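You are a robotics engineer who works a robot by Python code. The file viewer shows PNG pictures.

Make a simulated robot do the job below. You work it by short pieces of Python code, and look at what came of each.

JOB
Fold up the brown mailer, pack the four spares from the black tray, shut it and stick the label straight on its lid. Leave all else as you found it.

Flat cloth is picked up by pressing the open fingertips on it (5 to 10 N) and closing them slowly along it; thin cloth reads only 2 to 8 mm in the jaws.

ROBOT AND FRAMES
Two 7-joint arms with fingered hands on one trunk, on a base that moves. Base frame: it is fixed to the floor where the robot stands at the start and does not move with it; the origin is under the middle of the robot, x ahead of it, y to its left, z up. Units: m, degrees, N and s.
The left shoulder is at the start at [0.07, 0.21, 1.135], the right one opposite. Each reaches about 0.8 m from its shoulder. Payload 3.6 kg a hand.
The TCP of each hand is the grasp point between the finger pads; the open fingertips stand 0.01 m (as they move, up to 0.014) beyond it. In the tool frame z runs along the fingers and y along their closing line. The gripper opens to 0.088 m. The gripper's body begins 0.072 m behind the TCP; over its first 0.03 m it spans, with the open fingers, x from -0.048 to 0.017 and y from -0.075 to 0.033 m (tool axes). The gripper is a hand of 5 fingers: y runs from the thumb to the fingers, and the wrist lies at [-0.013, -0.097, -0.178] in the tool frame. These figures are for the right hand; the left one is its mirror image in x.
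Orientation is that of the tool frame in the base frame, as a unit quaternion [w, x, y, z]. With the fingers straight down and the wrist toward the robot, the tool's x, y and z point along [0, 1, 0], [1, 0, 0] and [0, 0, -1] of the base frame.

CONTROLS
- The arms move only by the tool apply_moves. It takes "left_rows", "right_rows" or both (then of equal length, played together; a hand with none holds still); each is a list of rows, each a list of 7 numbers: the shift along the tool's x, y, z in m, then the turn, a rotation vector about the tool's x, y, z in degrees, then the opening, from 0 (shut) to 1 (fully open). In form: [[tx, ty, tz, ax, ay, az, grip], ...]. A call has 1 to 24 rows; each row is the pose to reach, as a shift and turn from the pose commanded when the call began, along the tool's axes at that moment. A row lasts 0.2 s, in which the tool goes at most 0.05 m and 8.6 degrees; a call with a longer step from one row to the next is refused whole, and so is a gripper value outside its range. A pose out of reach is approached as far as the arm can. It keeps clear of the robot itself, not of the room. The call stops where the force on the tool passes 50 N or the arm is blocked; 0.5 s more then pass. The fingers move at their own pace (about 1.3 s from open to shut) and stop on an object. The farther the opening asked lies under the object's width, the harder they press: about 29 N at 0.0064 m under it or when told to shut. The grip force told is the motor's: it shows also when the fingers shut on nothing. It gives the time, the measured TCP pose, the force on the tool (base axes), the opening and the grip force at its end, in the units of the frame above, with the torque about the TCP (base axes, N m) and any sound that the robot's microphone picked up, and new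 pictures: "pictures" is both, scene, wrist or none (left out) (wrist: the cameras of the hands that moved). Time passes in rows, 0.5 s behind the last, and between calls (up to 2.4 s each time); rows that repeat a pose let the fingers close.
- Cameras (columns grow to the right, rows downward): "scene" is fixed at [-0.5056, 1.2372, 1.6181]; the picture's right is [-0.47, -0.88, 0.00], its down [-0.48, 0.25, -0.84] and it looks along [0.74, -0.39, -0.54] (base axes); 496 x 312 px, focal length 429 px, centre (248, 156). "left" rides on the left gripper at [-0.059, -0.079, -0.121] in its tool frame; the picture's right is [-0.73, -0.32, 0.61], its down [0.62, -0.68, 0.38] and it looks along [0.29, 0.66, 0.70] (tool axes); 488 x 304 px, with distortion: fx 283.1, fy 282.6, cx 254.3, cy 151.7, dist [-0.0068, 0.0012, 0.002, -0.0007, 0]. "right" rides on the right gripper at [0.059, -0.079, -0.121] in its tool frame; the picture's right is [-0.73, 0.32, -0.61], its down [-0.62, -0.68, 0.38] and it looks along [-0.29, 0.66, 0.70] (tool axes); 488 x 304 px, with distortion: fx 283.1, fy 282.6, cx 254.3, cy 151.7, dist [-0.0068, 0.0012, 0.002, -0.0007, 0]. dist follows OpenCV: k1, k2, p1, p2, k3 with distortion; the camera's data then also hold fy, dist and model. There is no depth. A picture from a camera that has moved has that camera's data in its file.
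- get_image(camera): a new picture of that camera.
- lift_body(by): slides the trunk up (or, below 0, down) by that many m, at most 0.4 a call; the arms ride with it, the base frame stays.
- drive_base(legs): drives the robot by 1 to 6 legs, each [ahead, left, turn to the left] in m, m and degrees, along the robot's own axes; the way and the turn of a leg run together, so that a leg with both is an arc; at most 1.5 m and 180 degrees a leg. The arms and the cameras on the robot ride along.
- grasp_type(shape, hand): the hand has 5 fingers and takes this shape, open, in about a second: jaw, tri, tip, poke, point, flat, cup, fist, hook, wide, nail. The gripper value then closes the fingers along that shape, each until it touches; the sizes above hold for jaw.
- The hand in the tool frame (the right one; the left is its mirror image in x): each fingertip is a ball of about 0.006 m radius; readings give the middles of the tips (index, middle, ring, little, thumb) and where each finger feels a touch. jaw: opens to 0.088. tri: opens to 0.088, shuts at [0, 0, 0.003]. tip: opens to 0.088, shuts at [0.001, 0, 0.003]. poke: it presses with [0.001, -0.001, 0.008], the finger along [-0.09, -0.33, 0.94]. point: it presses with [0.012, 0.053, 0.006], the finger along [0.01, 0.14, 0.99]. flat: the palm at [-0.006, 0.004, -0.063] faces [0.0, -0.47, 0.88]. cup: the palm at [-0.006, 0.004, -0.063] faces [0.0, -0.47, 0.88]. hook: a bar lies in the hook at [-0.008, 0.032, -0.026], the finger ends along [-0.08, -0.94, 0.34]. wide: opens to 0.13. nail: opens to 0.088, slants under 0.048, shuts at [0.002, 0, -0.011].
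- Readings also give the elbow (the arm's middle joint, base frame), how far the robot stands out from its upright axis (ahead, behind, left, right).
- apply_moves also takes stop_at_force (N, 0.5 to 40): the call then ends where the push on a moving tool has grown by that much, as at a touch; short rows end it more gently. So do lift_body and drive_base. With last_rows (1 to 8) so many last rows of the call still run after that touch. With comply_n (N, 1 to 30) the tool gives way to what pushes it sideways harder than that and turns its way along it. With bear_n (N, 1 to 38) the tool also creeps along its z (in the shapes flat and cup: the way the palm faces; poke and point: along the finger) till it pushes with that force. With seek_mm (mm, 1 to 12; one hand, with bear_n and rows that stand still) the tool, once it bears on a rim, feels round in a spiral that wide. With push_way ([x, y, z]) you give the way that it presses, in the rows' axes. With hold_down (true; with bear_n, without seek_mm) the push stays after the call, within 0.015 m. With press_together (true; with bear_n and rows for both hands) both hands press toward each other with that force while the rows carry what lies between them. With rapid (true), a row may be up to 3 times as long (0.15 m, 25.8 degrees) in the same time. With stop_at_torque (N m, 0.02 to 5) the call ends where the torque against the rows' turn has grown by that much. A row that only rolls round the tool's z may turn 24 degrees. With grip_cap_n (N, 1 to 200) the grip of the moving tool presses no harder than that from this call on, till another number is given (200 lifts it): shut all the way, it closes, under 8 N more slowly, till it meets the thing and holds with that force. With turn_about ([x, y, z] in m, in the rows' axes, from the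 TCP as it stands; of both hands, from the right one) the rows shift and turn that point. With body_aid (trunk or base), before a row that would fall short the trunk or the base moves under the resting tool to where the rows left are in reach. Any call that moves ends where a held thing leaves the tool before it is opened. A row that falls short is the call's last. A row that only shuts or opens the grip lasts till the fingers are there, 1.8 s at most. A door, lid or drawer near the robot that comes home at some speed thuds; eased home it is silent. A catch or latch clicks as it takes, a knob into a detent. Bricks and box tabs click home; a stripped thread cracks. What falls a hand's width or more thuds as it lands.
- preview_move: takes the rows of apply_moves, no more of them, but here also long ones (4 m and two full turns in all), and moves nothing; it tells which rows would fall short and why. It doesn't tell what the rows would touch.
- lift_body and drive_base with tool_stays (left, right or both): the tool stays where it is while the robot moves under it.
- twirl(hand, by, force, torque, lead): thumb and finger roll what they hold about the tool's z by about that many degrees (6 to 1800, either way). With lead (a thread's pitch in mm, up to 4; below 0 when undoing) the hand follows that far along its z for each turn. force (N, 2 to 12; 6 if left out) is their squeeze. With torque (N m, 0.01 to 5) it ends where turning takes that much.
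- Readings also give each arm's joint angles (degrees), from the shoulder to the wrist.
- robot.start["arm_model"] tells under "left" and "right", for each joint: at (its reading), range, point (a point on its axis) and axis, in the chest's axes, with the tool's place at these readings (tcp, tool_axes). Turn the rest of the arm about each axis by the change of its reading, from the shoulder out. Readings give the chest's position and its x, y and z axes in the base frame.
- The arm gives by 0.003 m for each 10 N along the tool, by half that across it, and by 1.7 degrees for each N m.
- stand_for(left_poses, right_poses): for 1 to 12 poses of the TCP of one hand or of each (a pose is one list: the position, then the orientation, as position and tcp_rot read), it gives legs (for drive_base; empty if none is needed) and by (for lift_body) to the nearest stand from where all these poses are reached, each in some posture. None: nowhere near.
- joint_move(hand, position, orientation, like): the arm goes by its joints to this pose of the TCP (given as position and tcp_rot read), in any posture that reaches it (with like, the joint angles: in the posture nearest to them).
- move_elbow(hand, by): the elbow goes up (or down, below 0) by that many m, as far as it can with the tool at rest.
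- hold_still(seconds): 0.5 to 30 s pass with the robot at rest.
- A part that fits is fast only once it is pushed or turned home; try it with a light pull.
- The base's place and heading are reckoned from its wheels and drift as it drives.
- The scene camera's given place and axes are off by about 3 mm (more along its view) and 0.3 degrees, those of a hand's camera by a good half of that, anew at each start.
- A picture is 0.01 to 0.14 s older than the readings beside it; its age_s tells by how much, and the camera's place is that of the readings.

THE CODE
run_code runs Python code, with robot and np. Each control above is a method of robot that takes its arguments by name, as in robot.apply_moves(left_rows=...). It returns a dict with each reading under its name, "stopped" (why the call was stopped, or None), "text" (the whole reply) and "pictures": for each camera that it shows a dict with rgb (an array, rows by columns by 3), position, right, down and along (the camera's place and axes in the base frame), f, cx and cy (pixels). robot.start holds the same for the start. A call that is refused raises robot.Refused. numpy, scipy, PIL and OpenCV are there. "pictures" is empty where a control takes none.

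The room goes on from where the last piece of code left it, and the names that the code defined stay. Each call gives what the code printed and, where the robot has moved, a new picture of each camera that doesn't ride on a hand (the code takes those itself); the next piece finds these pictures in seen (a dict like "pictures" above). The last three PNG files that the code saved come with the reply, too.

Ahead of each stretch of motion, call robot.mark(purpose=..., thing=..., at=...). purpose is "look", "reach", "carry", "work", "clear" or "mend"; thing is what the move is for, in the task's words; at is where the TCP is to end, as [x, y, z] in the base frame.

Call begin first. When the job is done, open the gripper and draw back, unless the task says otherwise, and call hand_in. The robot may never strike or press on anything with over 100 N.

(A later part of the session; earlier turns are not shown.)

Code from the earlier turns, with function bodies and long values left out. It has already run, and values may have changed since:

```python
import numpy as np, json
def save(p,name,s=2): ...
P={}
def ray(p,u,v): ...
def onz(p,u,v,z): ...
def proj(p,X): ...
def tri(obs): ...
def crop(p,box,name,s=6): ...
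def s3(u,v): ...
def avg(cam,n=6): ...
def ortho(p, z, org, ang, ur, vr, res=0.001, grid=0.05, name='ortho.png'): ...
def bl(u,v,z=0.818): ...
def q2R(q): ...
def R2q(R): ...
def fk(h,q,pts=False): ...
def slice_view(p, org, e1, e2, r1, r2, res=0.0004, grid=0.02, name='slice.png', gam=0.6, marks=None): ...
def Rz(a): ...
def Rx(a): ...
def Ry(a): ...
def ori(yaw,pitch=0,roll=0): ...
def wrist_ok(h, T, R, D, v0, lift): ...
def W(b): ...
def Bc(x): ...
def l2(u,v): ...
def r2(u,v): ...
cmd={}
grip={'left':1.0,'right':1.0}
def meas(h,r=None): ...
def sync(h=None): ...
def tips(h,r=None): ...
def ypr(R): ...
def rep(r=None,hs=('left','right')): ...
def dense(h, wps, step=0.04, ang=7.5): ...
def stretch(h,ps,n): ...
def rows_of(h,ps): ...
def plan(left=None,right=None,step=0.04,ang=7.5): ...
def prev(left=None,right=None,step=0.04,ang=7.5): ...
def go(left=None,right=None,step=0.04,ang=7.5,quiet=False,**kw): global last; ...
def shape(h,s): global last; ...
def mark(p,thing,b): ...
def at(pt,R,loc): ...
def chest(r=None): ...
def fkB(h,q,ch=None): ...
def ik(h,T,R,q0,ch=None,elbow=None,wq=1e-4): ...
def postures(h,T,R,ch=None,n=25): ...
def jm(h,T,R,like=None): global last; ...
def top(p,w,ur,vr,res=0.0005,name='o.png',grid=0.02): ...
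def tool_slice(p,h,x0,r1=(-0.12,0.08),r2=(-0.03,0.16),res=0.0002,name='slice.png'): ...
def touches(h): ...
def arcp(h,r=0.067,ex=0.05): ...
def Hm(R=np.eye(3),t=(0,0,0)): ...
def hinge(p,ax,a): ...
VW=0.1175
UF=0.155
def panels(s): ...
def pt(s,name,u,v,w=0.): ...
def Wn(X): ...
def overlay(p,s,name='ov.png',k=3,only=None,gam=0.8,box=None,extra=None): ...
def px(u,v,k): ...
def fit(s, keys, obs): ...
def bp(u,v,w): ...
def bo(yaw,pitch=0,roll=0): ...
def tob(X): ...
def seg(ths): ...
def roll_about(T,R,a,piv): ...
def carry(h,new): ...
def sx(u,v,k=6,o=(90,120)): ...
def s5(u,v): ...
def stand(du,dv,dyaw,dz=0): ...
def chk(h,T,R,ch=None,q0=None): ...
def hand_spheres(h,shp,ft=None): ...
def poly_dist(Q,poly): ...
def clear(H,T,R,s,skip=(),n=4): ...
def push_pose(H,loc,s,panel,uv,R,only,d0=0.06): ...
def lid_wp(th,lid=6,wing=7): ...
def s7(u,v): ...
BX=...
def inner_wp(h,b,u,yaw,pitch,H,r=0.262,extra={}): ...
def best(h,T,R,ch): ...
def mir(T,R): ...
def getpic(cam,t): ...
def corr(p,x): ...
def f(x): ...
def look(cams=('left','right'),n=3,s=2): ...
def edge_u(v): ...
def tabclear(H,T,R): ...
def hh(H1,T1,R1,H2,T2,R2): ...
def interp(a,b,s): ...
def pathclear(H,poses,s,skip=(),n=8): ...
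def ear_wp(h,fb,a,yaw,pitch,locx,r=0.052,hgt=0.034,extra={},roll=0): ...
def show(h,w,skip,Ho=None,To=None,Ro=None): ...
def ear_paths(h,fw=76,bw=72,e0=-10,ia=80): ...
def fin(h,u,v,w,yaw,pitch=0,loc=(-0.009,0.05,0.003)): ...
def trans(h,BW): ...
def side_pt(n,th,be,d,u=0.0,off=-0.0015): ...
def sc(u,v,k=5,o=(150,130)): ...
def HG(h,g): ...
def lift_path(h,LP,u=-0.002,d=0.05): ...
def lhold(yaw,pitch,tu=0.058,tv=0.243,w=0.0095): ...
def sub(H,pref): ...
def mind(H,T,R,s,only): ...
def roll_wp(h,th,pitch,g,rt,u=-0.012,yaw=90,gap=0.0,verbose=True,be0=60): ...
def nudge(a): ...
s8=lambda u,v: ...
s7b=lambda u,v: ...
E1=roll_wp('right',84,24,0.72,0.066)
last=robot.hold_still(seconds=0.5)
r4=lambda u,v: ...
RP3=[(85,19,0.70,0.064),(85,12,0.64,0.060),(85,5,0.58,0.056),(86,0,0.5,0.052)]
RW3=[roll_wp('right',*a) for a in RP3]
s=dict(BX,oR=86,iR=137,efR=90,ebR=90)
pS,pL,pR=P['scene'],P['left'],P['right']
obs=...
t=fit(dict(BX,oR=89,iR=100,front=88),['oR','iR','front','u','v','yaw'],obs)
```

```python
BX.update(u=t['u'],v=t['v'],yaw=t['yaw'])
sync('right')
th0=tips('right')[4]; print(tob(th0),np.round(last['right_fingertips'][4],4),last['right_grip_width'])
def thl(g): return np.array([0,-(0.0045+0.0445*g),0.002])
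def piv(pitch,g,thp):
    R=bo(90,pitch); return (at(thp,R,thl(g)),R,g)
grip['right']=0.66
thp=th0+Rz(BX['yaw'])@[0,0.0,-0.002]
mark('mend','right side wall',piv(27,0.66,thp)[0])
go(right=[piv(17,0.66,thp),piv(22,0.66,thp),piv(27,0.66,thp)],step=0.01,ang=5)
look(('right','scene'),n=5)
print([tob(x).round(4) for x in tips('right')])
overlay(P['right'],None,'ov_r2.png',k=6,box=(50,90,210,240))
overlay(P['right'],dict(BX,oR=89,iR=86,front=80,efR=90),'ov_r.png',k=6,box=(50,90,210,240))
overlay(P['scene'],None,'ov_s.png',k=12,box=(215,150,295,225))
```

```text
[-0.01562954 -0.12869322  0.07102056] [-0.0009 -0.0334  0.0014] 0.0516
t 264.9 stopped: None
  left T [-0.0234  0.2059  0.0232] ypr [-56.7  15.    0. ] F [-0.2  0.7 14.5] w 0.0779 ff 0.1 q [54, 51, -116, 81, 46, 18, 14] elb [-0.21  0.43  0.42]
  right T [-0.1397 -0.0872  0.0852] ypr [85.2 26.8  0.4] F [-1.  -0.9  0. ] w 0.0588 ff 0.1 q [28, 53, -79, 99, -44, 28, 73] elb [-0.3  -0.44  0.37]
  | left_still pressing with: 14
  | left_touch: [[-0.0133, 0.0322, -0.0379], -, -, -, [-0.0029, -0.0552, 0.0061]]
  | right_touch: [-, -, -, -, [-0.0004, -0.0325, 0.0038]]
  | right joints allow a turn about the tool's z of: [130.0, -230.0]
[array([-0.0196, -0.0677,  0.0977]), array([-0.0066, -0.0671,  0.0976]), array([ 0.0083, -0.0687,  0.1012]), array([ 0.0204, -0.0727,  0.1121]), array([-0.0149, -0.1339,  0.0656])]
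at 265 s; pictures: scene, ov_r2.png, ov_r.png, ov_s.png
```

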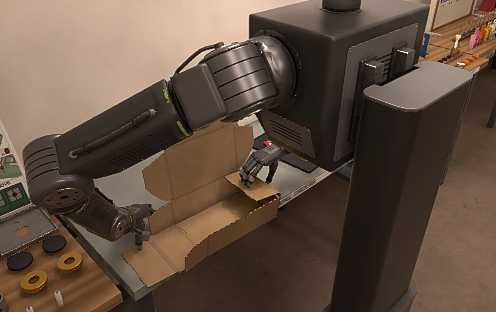

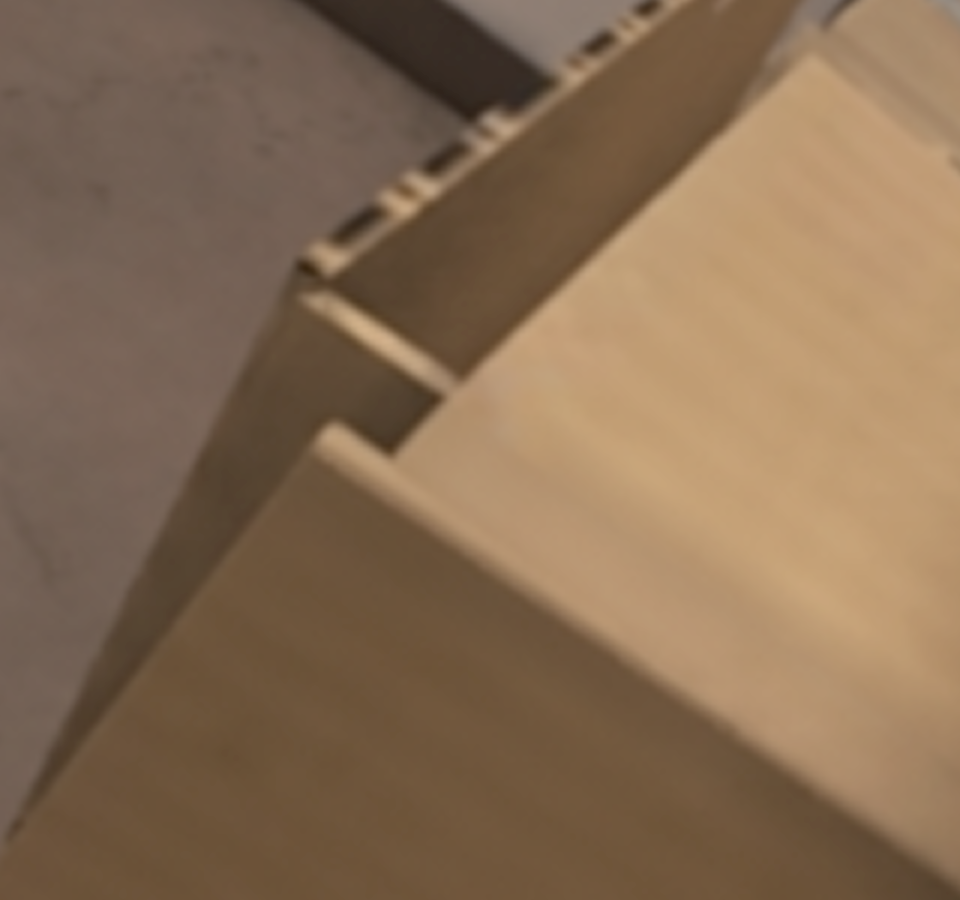

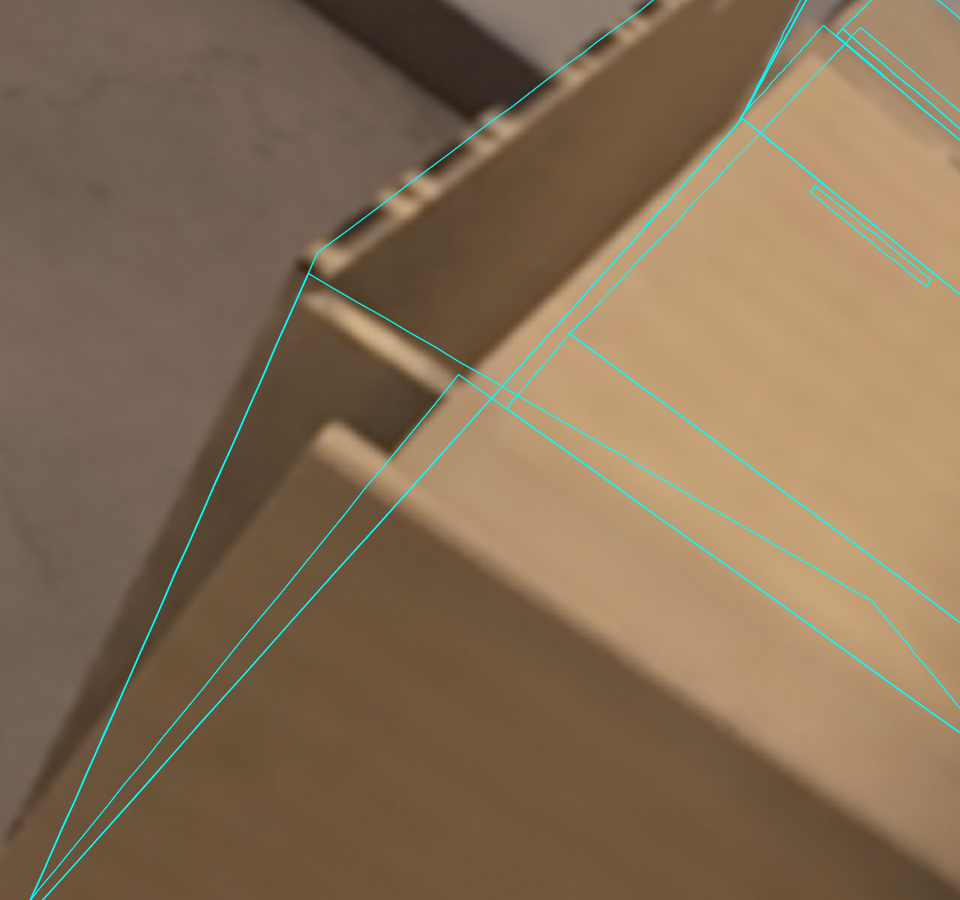

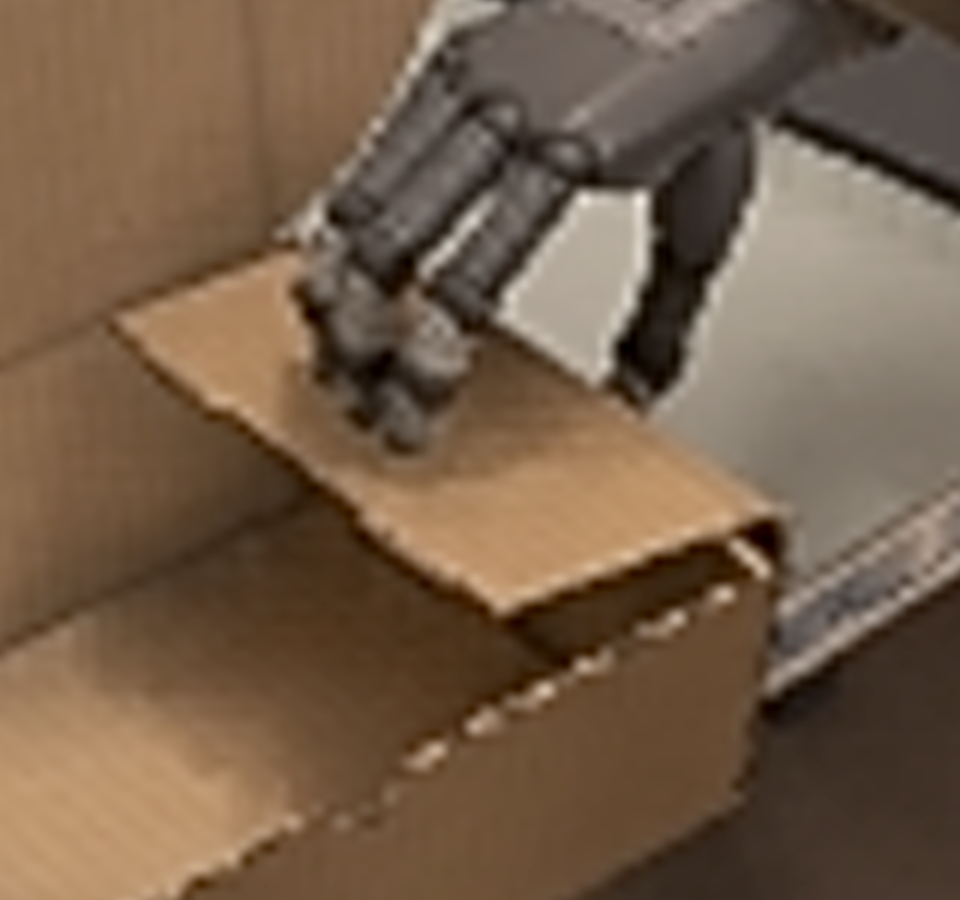

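```python
print(np.round(last['right_fingertips'][4],4), cmd['right'][0]-meas('right')[0])
T,R=cmd['right']
go(right=[(T+Rz(BX['yaw'])@[0,0.0053,0.001],R,0.66)],step=0.003)
look(('right','scene'),n=5)
print([tob(x).round(4) for x in tips('right')])
overlay(P['right'],None,'ov_r2.png',k=6,box=(50,90,210,240))
overlay(P['right'],dict(BX,oR=89,iR=90,front=80,efR=90),'ov_r.png',k=6,box=(50,90,210,240))
overlay(P['scene'],None,'ov_s.png',k=12,box=(215,150,295,225))
```

```text
[ 0.     -0.0392  0.0022] [-0.0008356   0.00052635  0.00097923]
t 268.1 stopped: None
  left T [-0.0238  0.2061  0.0231] ypr [-57.   14.7   0.2] F [-0.   0.9 14.7] w 0.0778 ff 0.0 q [54, 51, -116, 81, 46, 18, 14] elb [-0.21  0.43  0.42]
  right T [-0.1401 -0.0829  0.0859] ypr [85.2 26.7  0.3] F [-0.7 -2.3  0.7] w 0.0567 ff 0.1 q [29, 52, -80, 99, -45, 27, 74] elb [-0.29 -0.43  0.37]
  | left_still pressing with: 14
  | left_touch: [-, -, -, -, [-0.0026, -0.0546, 0.0062]]
  | right_touch: [-, -, -, -, [-0.0002, -0.0318, 0.0042]]
  | right joints allow a turn about the tool's z of: [130.0, -230.0]
[array([-0.0204, -0.0634,  0.0983]), array([-0.0074, -0.0628,  0.0983]), array([ 0.0075, -0.0644,  0.1019]), array([ 0.0196, -0.0684,  0.1128]), array([-0.015 , -0.1273,  0.0676])]
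at 269 s; pictures: scene, ov_r2.png, ov_r.png, ov_s.png
```

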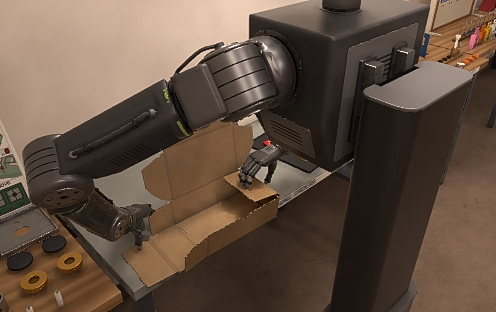

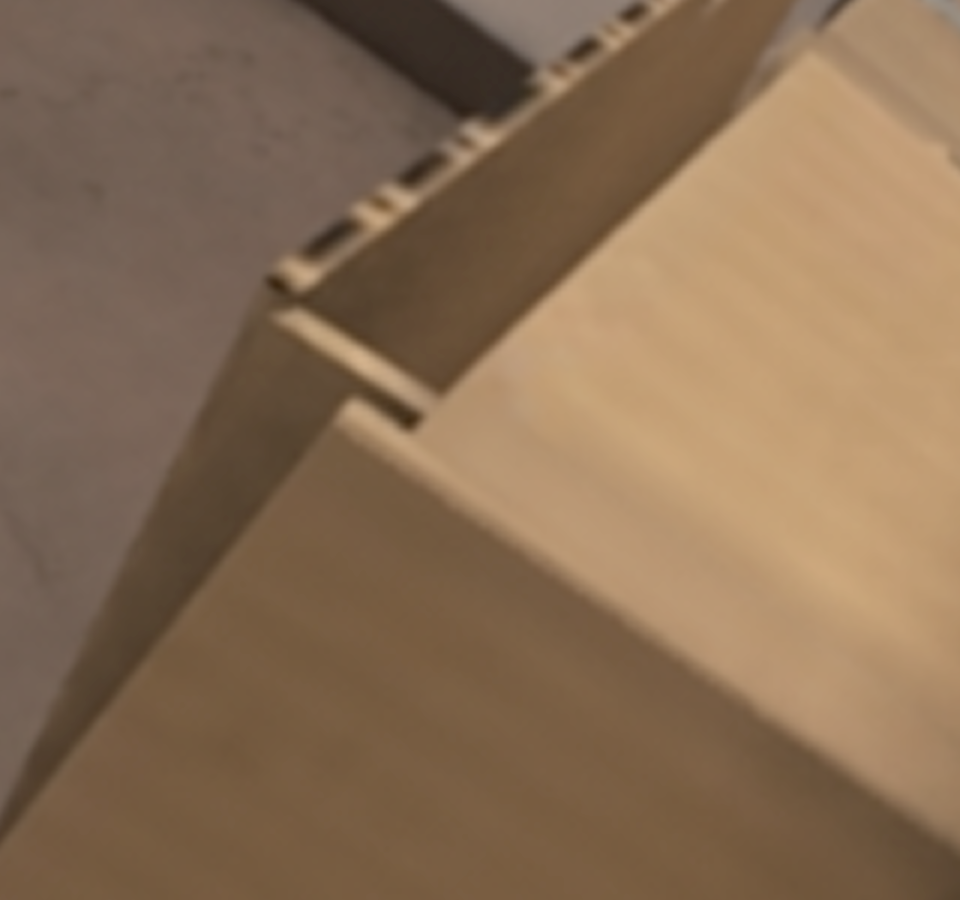

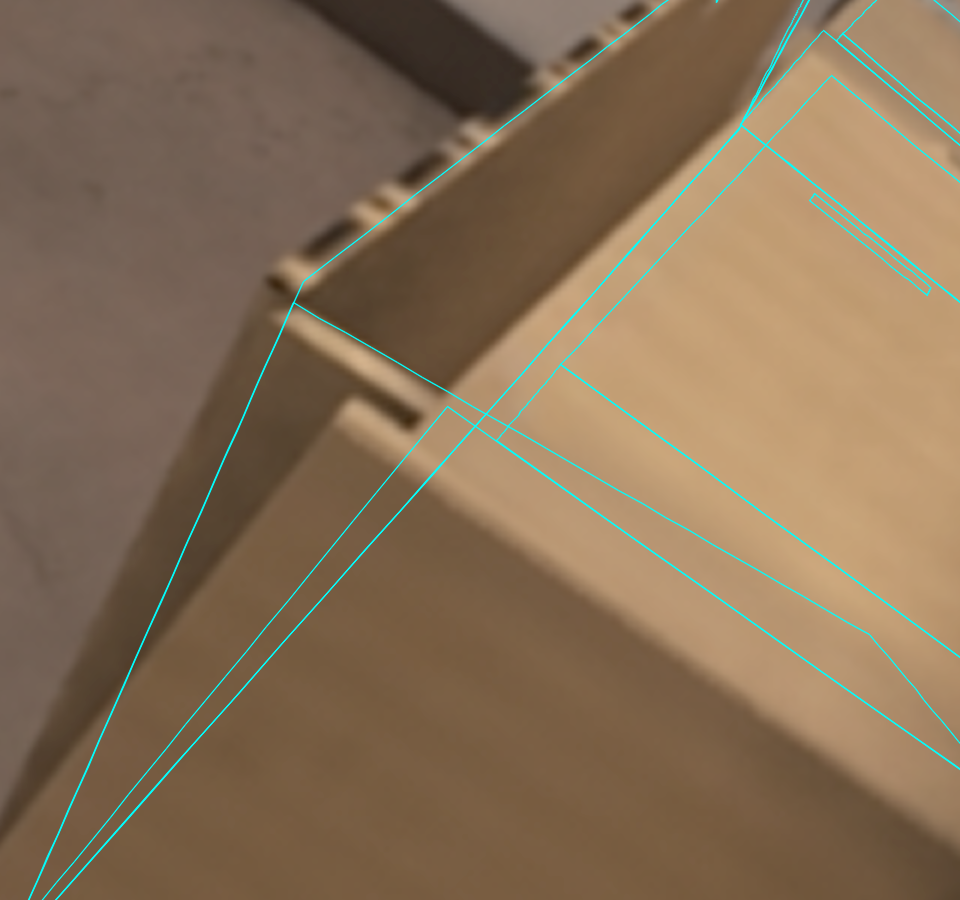

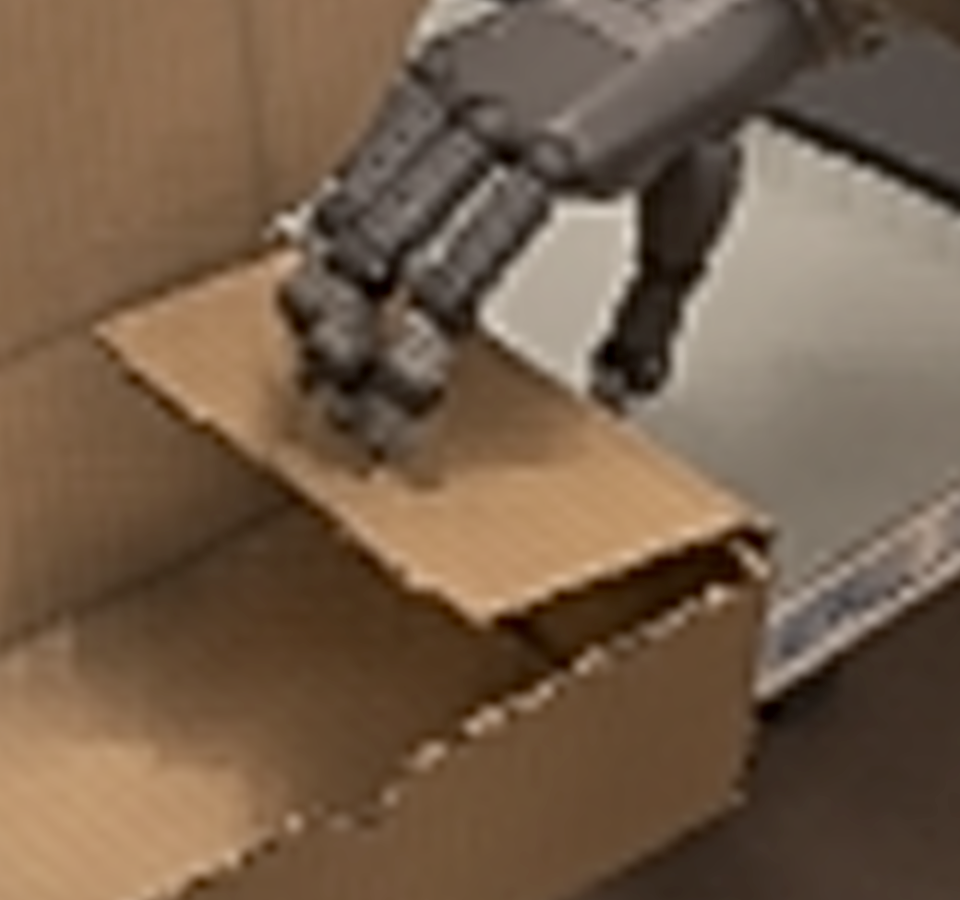

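```python
T,R=cmd['right']
mark('work','roll the right side wall in',T+[0,0,-0.03])
go(right=[(T+[0,0,-0.03],R,0.66)],step=0.005,stop_at_force=12)
look(('right','scene'),n=5)
print([tob(x).round(4) for x in tips('right')])
overlay(P['right'],None,'ov_r2.png',k=3)
overlay(P['scene'],None,'ov_s.png',k=12,box=(215,150,295,225))
```

```text
t 270.5 stopped: None
  left T [-0.0243  0.2057  0.0239] ypr [-56.9  14.9   0.1] F [ 0.3  1.6 13.3] w 0.077 ff 0.3 q [54, 52, -116, 81, 46, 18, 14] elb [-0.21  0.43  0.41]
  right T [-0.1396 -0.0823  0.0573] ypr [85.2 27.   0.3] F [0.9 0.5 4.8] w 0.0615 ff 3.1 q [25, 49, -78, 93, -43, 29, 69] elb [-0.3  -0.42  0.35]
  | left_still pressing with: 14
  | left_touch: [[-0.0133, 0.0344, -0.0385], -, -, -, [-0.0035, -0.0531, 0.0057]]
  | right_touch: [[0.0044, 0.0322, 0.0053], [-0.0104, 0.0344, 0.008], -, -, [-0.0004, -0.0297, 0.006]]
  | right joints allow a turn about the tool's z of: [140.0, -230.0]
[array([-0.02  , -0.0629,  0.0699]), array([-0.0058, -0.0612,  0.0706]), array([ 0.0079, -0.0639,  0.0735]), array([ 0.02  , -0.068 ,  0.0844]), array([-0.0151, -0.1252,  0.0389])]
at 271 s; pictures: scene, scene.png, ov_r2.png, ov_s.png
```

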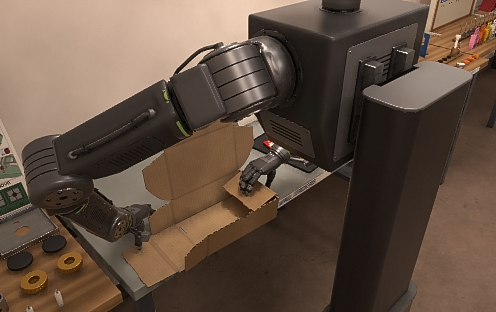

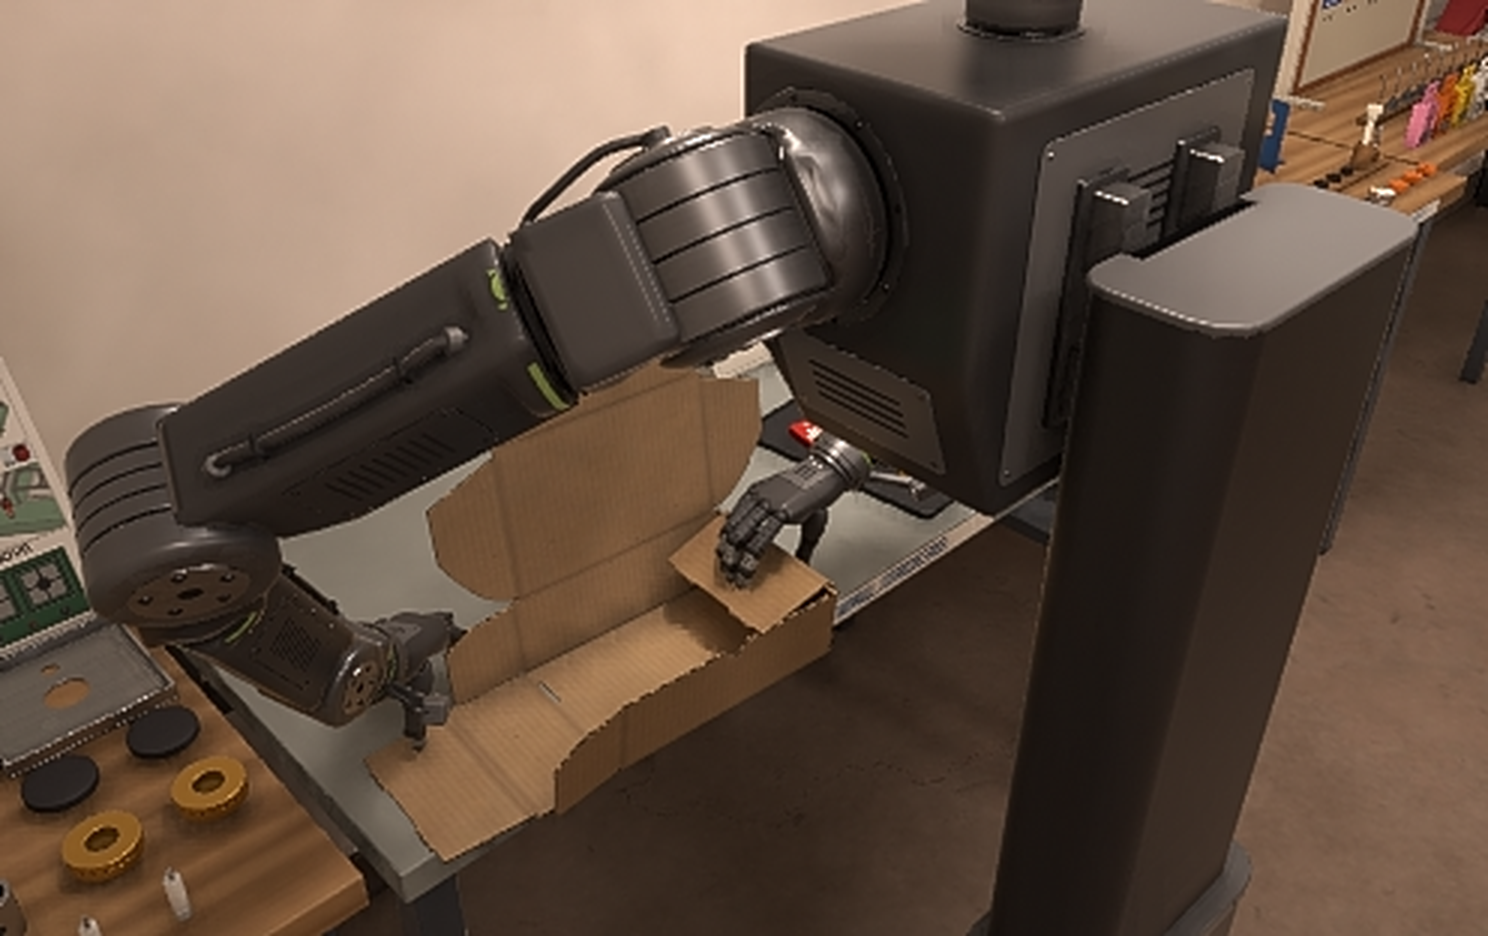

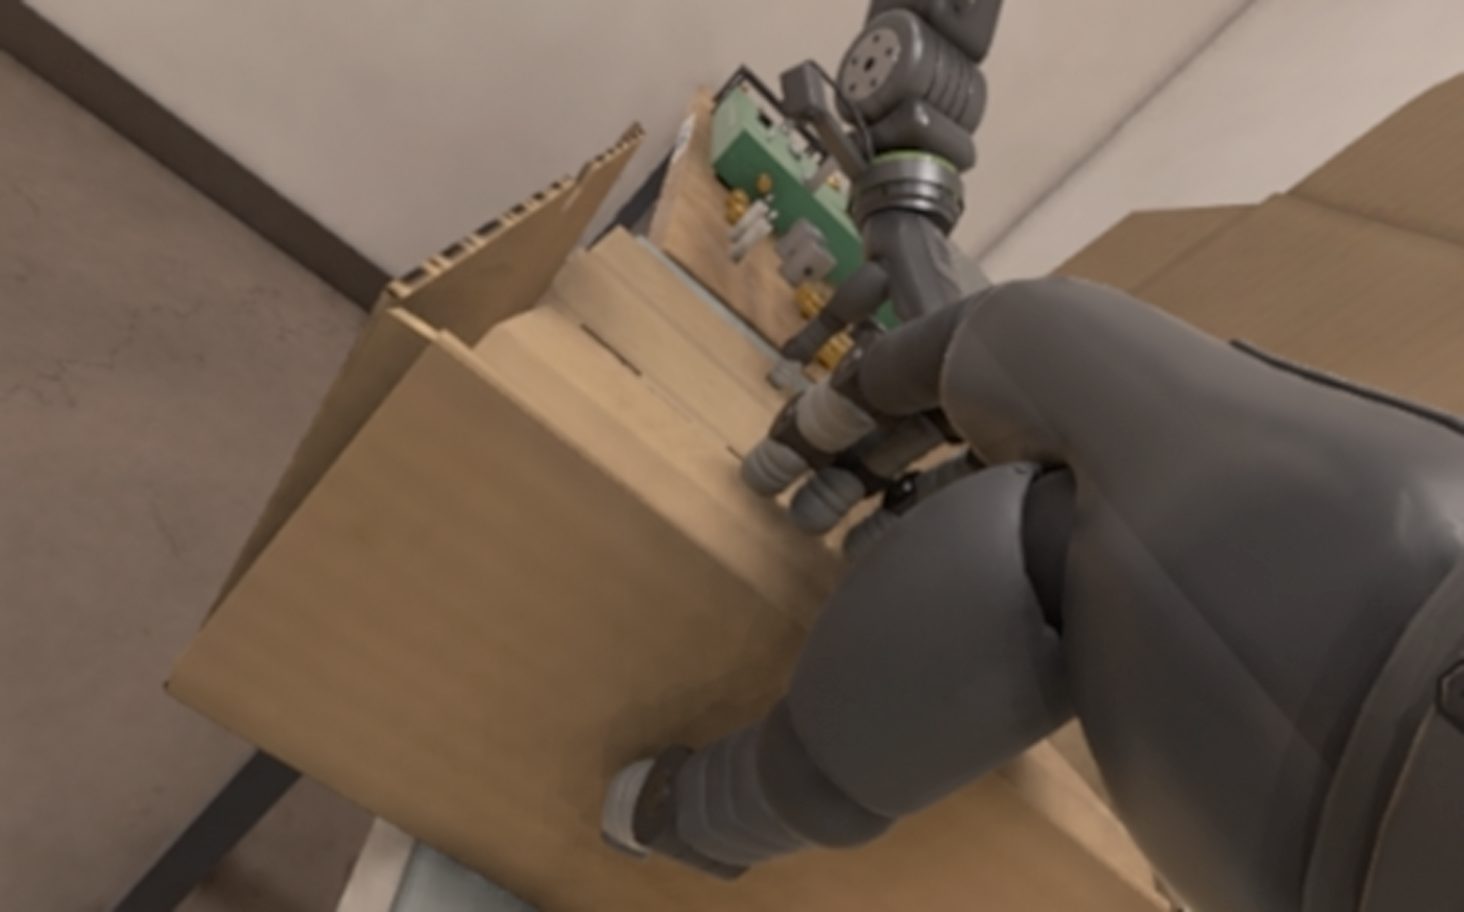

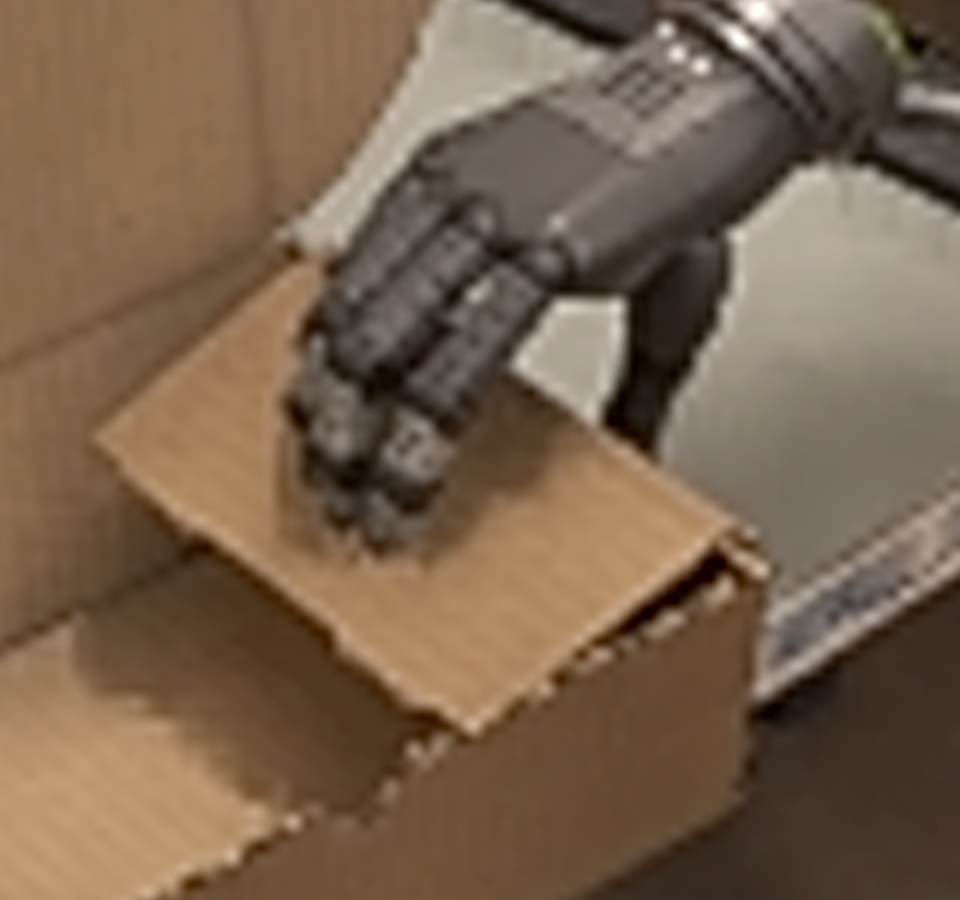

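```python
def thl(g): return np.array([0,-(0.007+0.045*g),0.002])
thp=bp(-0.015,-0.1275,0.040)
SW=[piv(18,0.61,thp),piv(10,0.55,thp),piv(4,0.47,thp),piv(0,0.37,thp),piv(-1,0.27,thp)]
mark('work','roll the right side wall in',SW[-1][0])
go(right=SW,step=0.006,ang=4.6)
look(('right','scene'),n=5)
print([tob(x).round(4) for x in tips('right')])
overlay(P['right'],None,'ov_r2.png',k=3)
overlay(P['scene'],None,'ov_s.png',k=12,box=(215,150,295,225))
```

```text
t 273.2 stopped: None
  left T [-0.0243  0.2063  0.023 ] ypr [-56.9  15.1   0. ] F [ 0.   2.2 13. ] w 0.0774 ff 0.0 q [54, 52, -116, 81, 46, 18, 14] elb [-0.21  0.43  0.41]
  right T [-0.14   -0.0958  0.0397] ypr [85.  -1.2  0.2] F [-0.1 -0.5  0.7] w 0.0237 ff 9.9 q [78, 29, -147, 103, -33, -9, 95] elb [-0.13 -0.35  0.47]
  | left_still pressing with: 14
  | left_touch: [-, -, -, -, [-0.0046, -0.0543, 0.0063]]
  | right_touch: [[0.005, 0.0123, 0.0044], [-0.0089, 0.0125, 0.0041], -, -, [0.0001, -0.0101, 0.0011]]
  | right joints allow a turn about the tool's z of: [90.0, -220.0]
[array([-0.0197, -0.0933,  0.0376]), array([-0.0048, -0.0925,  0.0373]), array([ 0.0089, -0.0846,  0.0391]), array([ 0.0216, -0.0932,  0.05  ]), array([-0.0146, -0.1229,  0.0392])]
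at 274 s; pictures: scene, scene.png, ov_r2.png, ov_s.png
```

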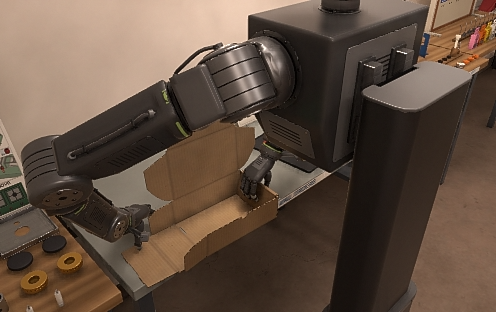

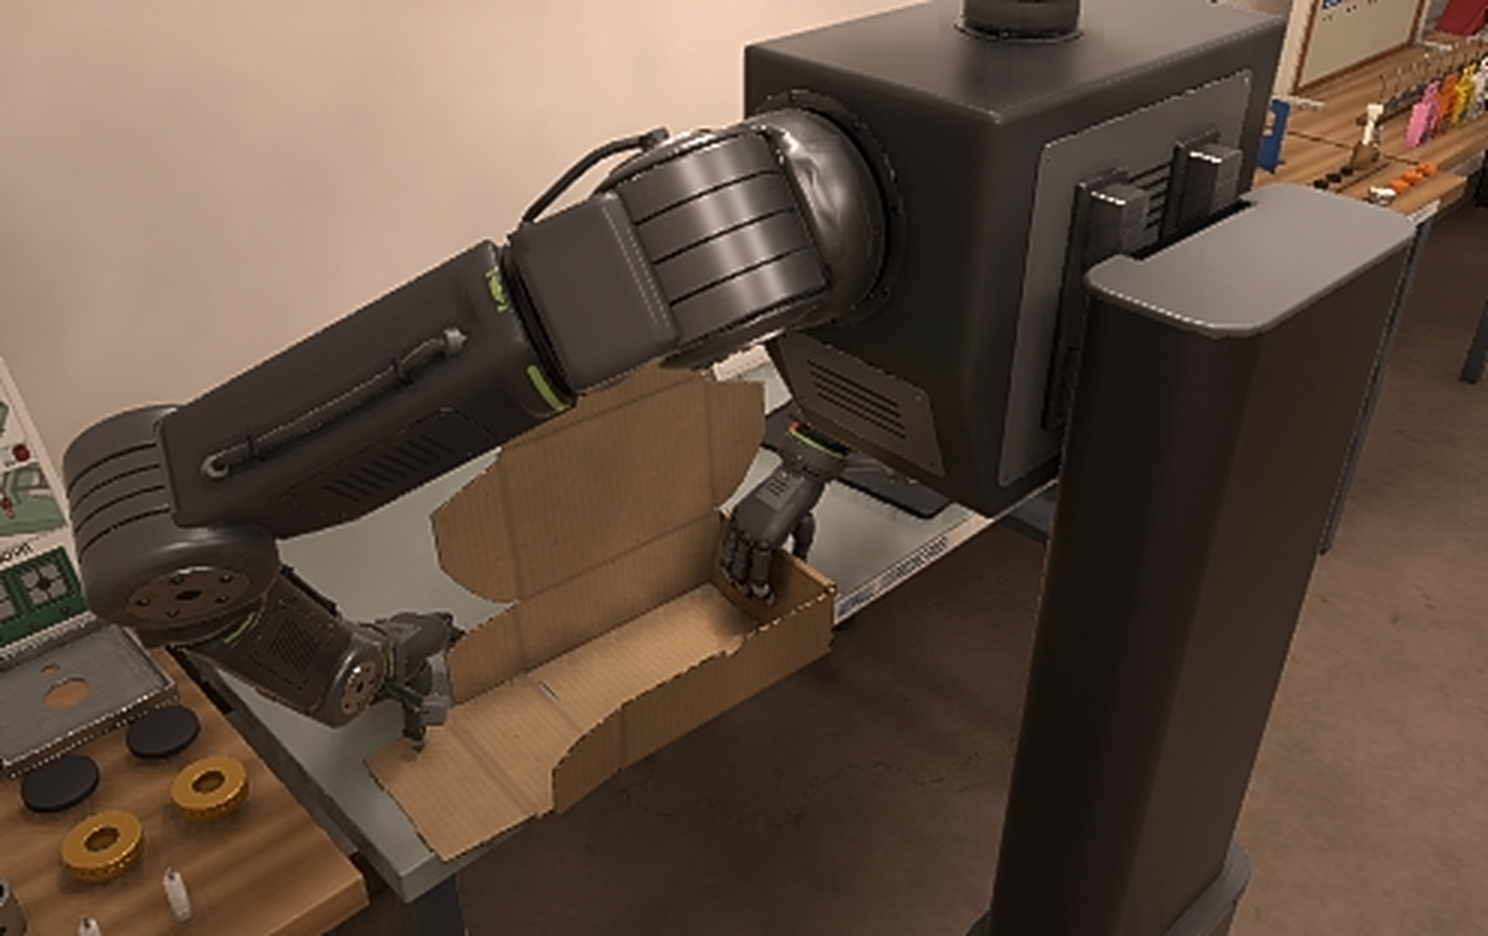

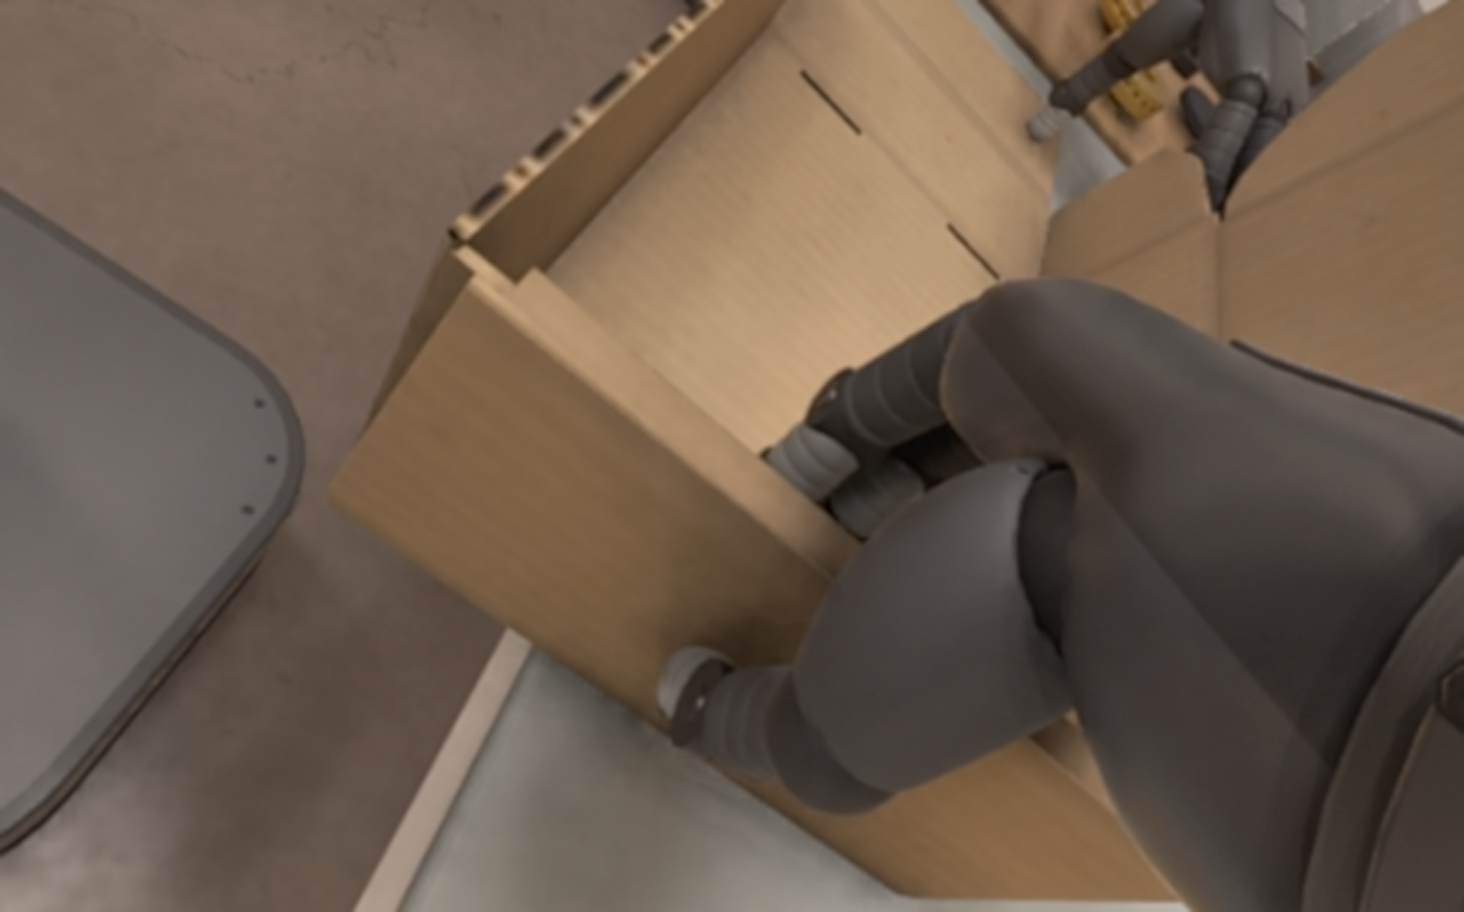

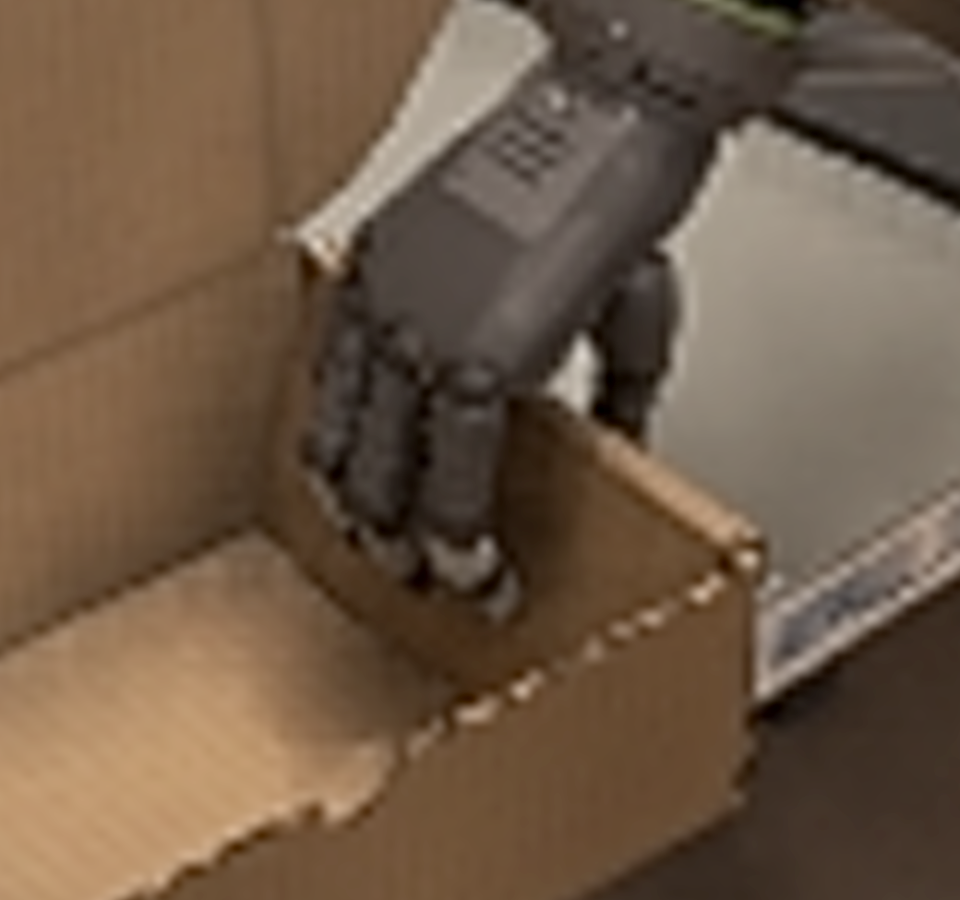

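```python
T,R=cmd['right']
d=Rz(BX['yaw'])@np.array([0,-1.,0])
mark('work','press the right inner wall home',T+d*0.005)
go(right=[(T+d*0.002,R,0.2),(T+d*0.004,R,0.13),(T+d*0.005,R,0.06),(T+d*0.005,R,0.0)],grip_cap_n=25)
look(('right','scene'),n=5)
print([tob(x).round(4) for x in tips('right')])
overlay(P['right'],None,'ov_r2.png',k=3)
overlay(P['scene'],None,'ov_s.png',k=12,box=(215,150,295,225))
```

```text
t 275.5 stopped: None
  left T [-0.0238  0.2077  0.0231] ypr [-56.9  15.   -0.2] F [-3.1  0.9 13.4] w 0.0754 ff 0.0 q [54, 52, -116, 81, 46, 18, 14] elb [-0.21  0.43  0.41]
  right T [-0.1381 -0.0989  0.0406] ypr [84.9 -0.9 -0. ] F [1.4 4.5 1.6] w 0.0159 ff 24.9 q [78, 30, -146, 103, -34, -8, 95] elb [-0.13 -0.35  0.47]
  | left_still pressing with: 14
  | left_touch: [-, -, -, -, [-0.0048, -0.0534, 0.0074]]
  | right_touch: [[0.009, 0.0104, 0.0042], [-0.0096, 0.0115, 0.0053], [-0.0238, 0.0108, 0.0005], [-0.0347, 0.0072, -0.0079], [0.0013, -0.0087, 0.0026]]
  | right joints allow a turn about the tool's z of: [90.0, -220.0]
[array([-0.0212, -0.0971,  0.0374]), array([-0.0033, -0.0972,  0.0374]), array([ 0.0112, -0.0969,  0.0412]), array([ 0.0223, -0.0998,  0.0506]), array([-0.0139, -0.1244,  0.0384])]
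at 276 s; pictures: scene, scene.png, ov_r2.png, ov_s.png
```

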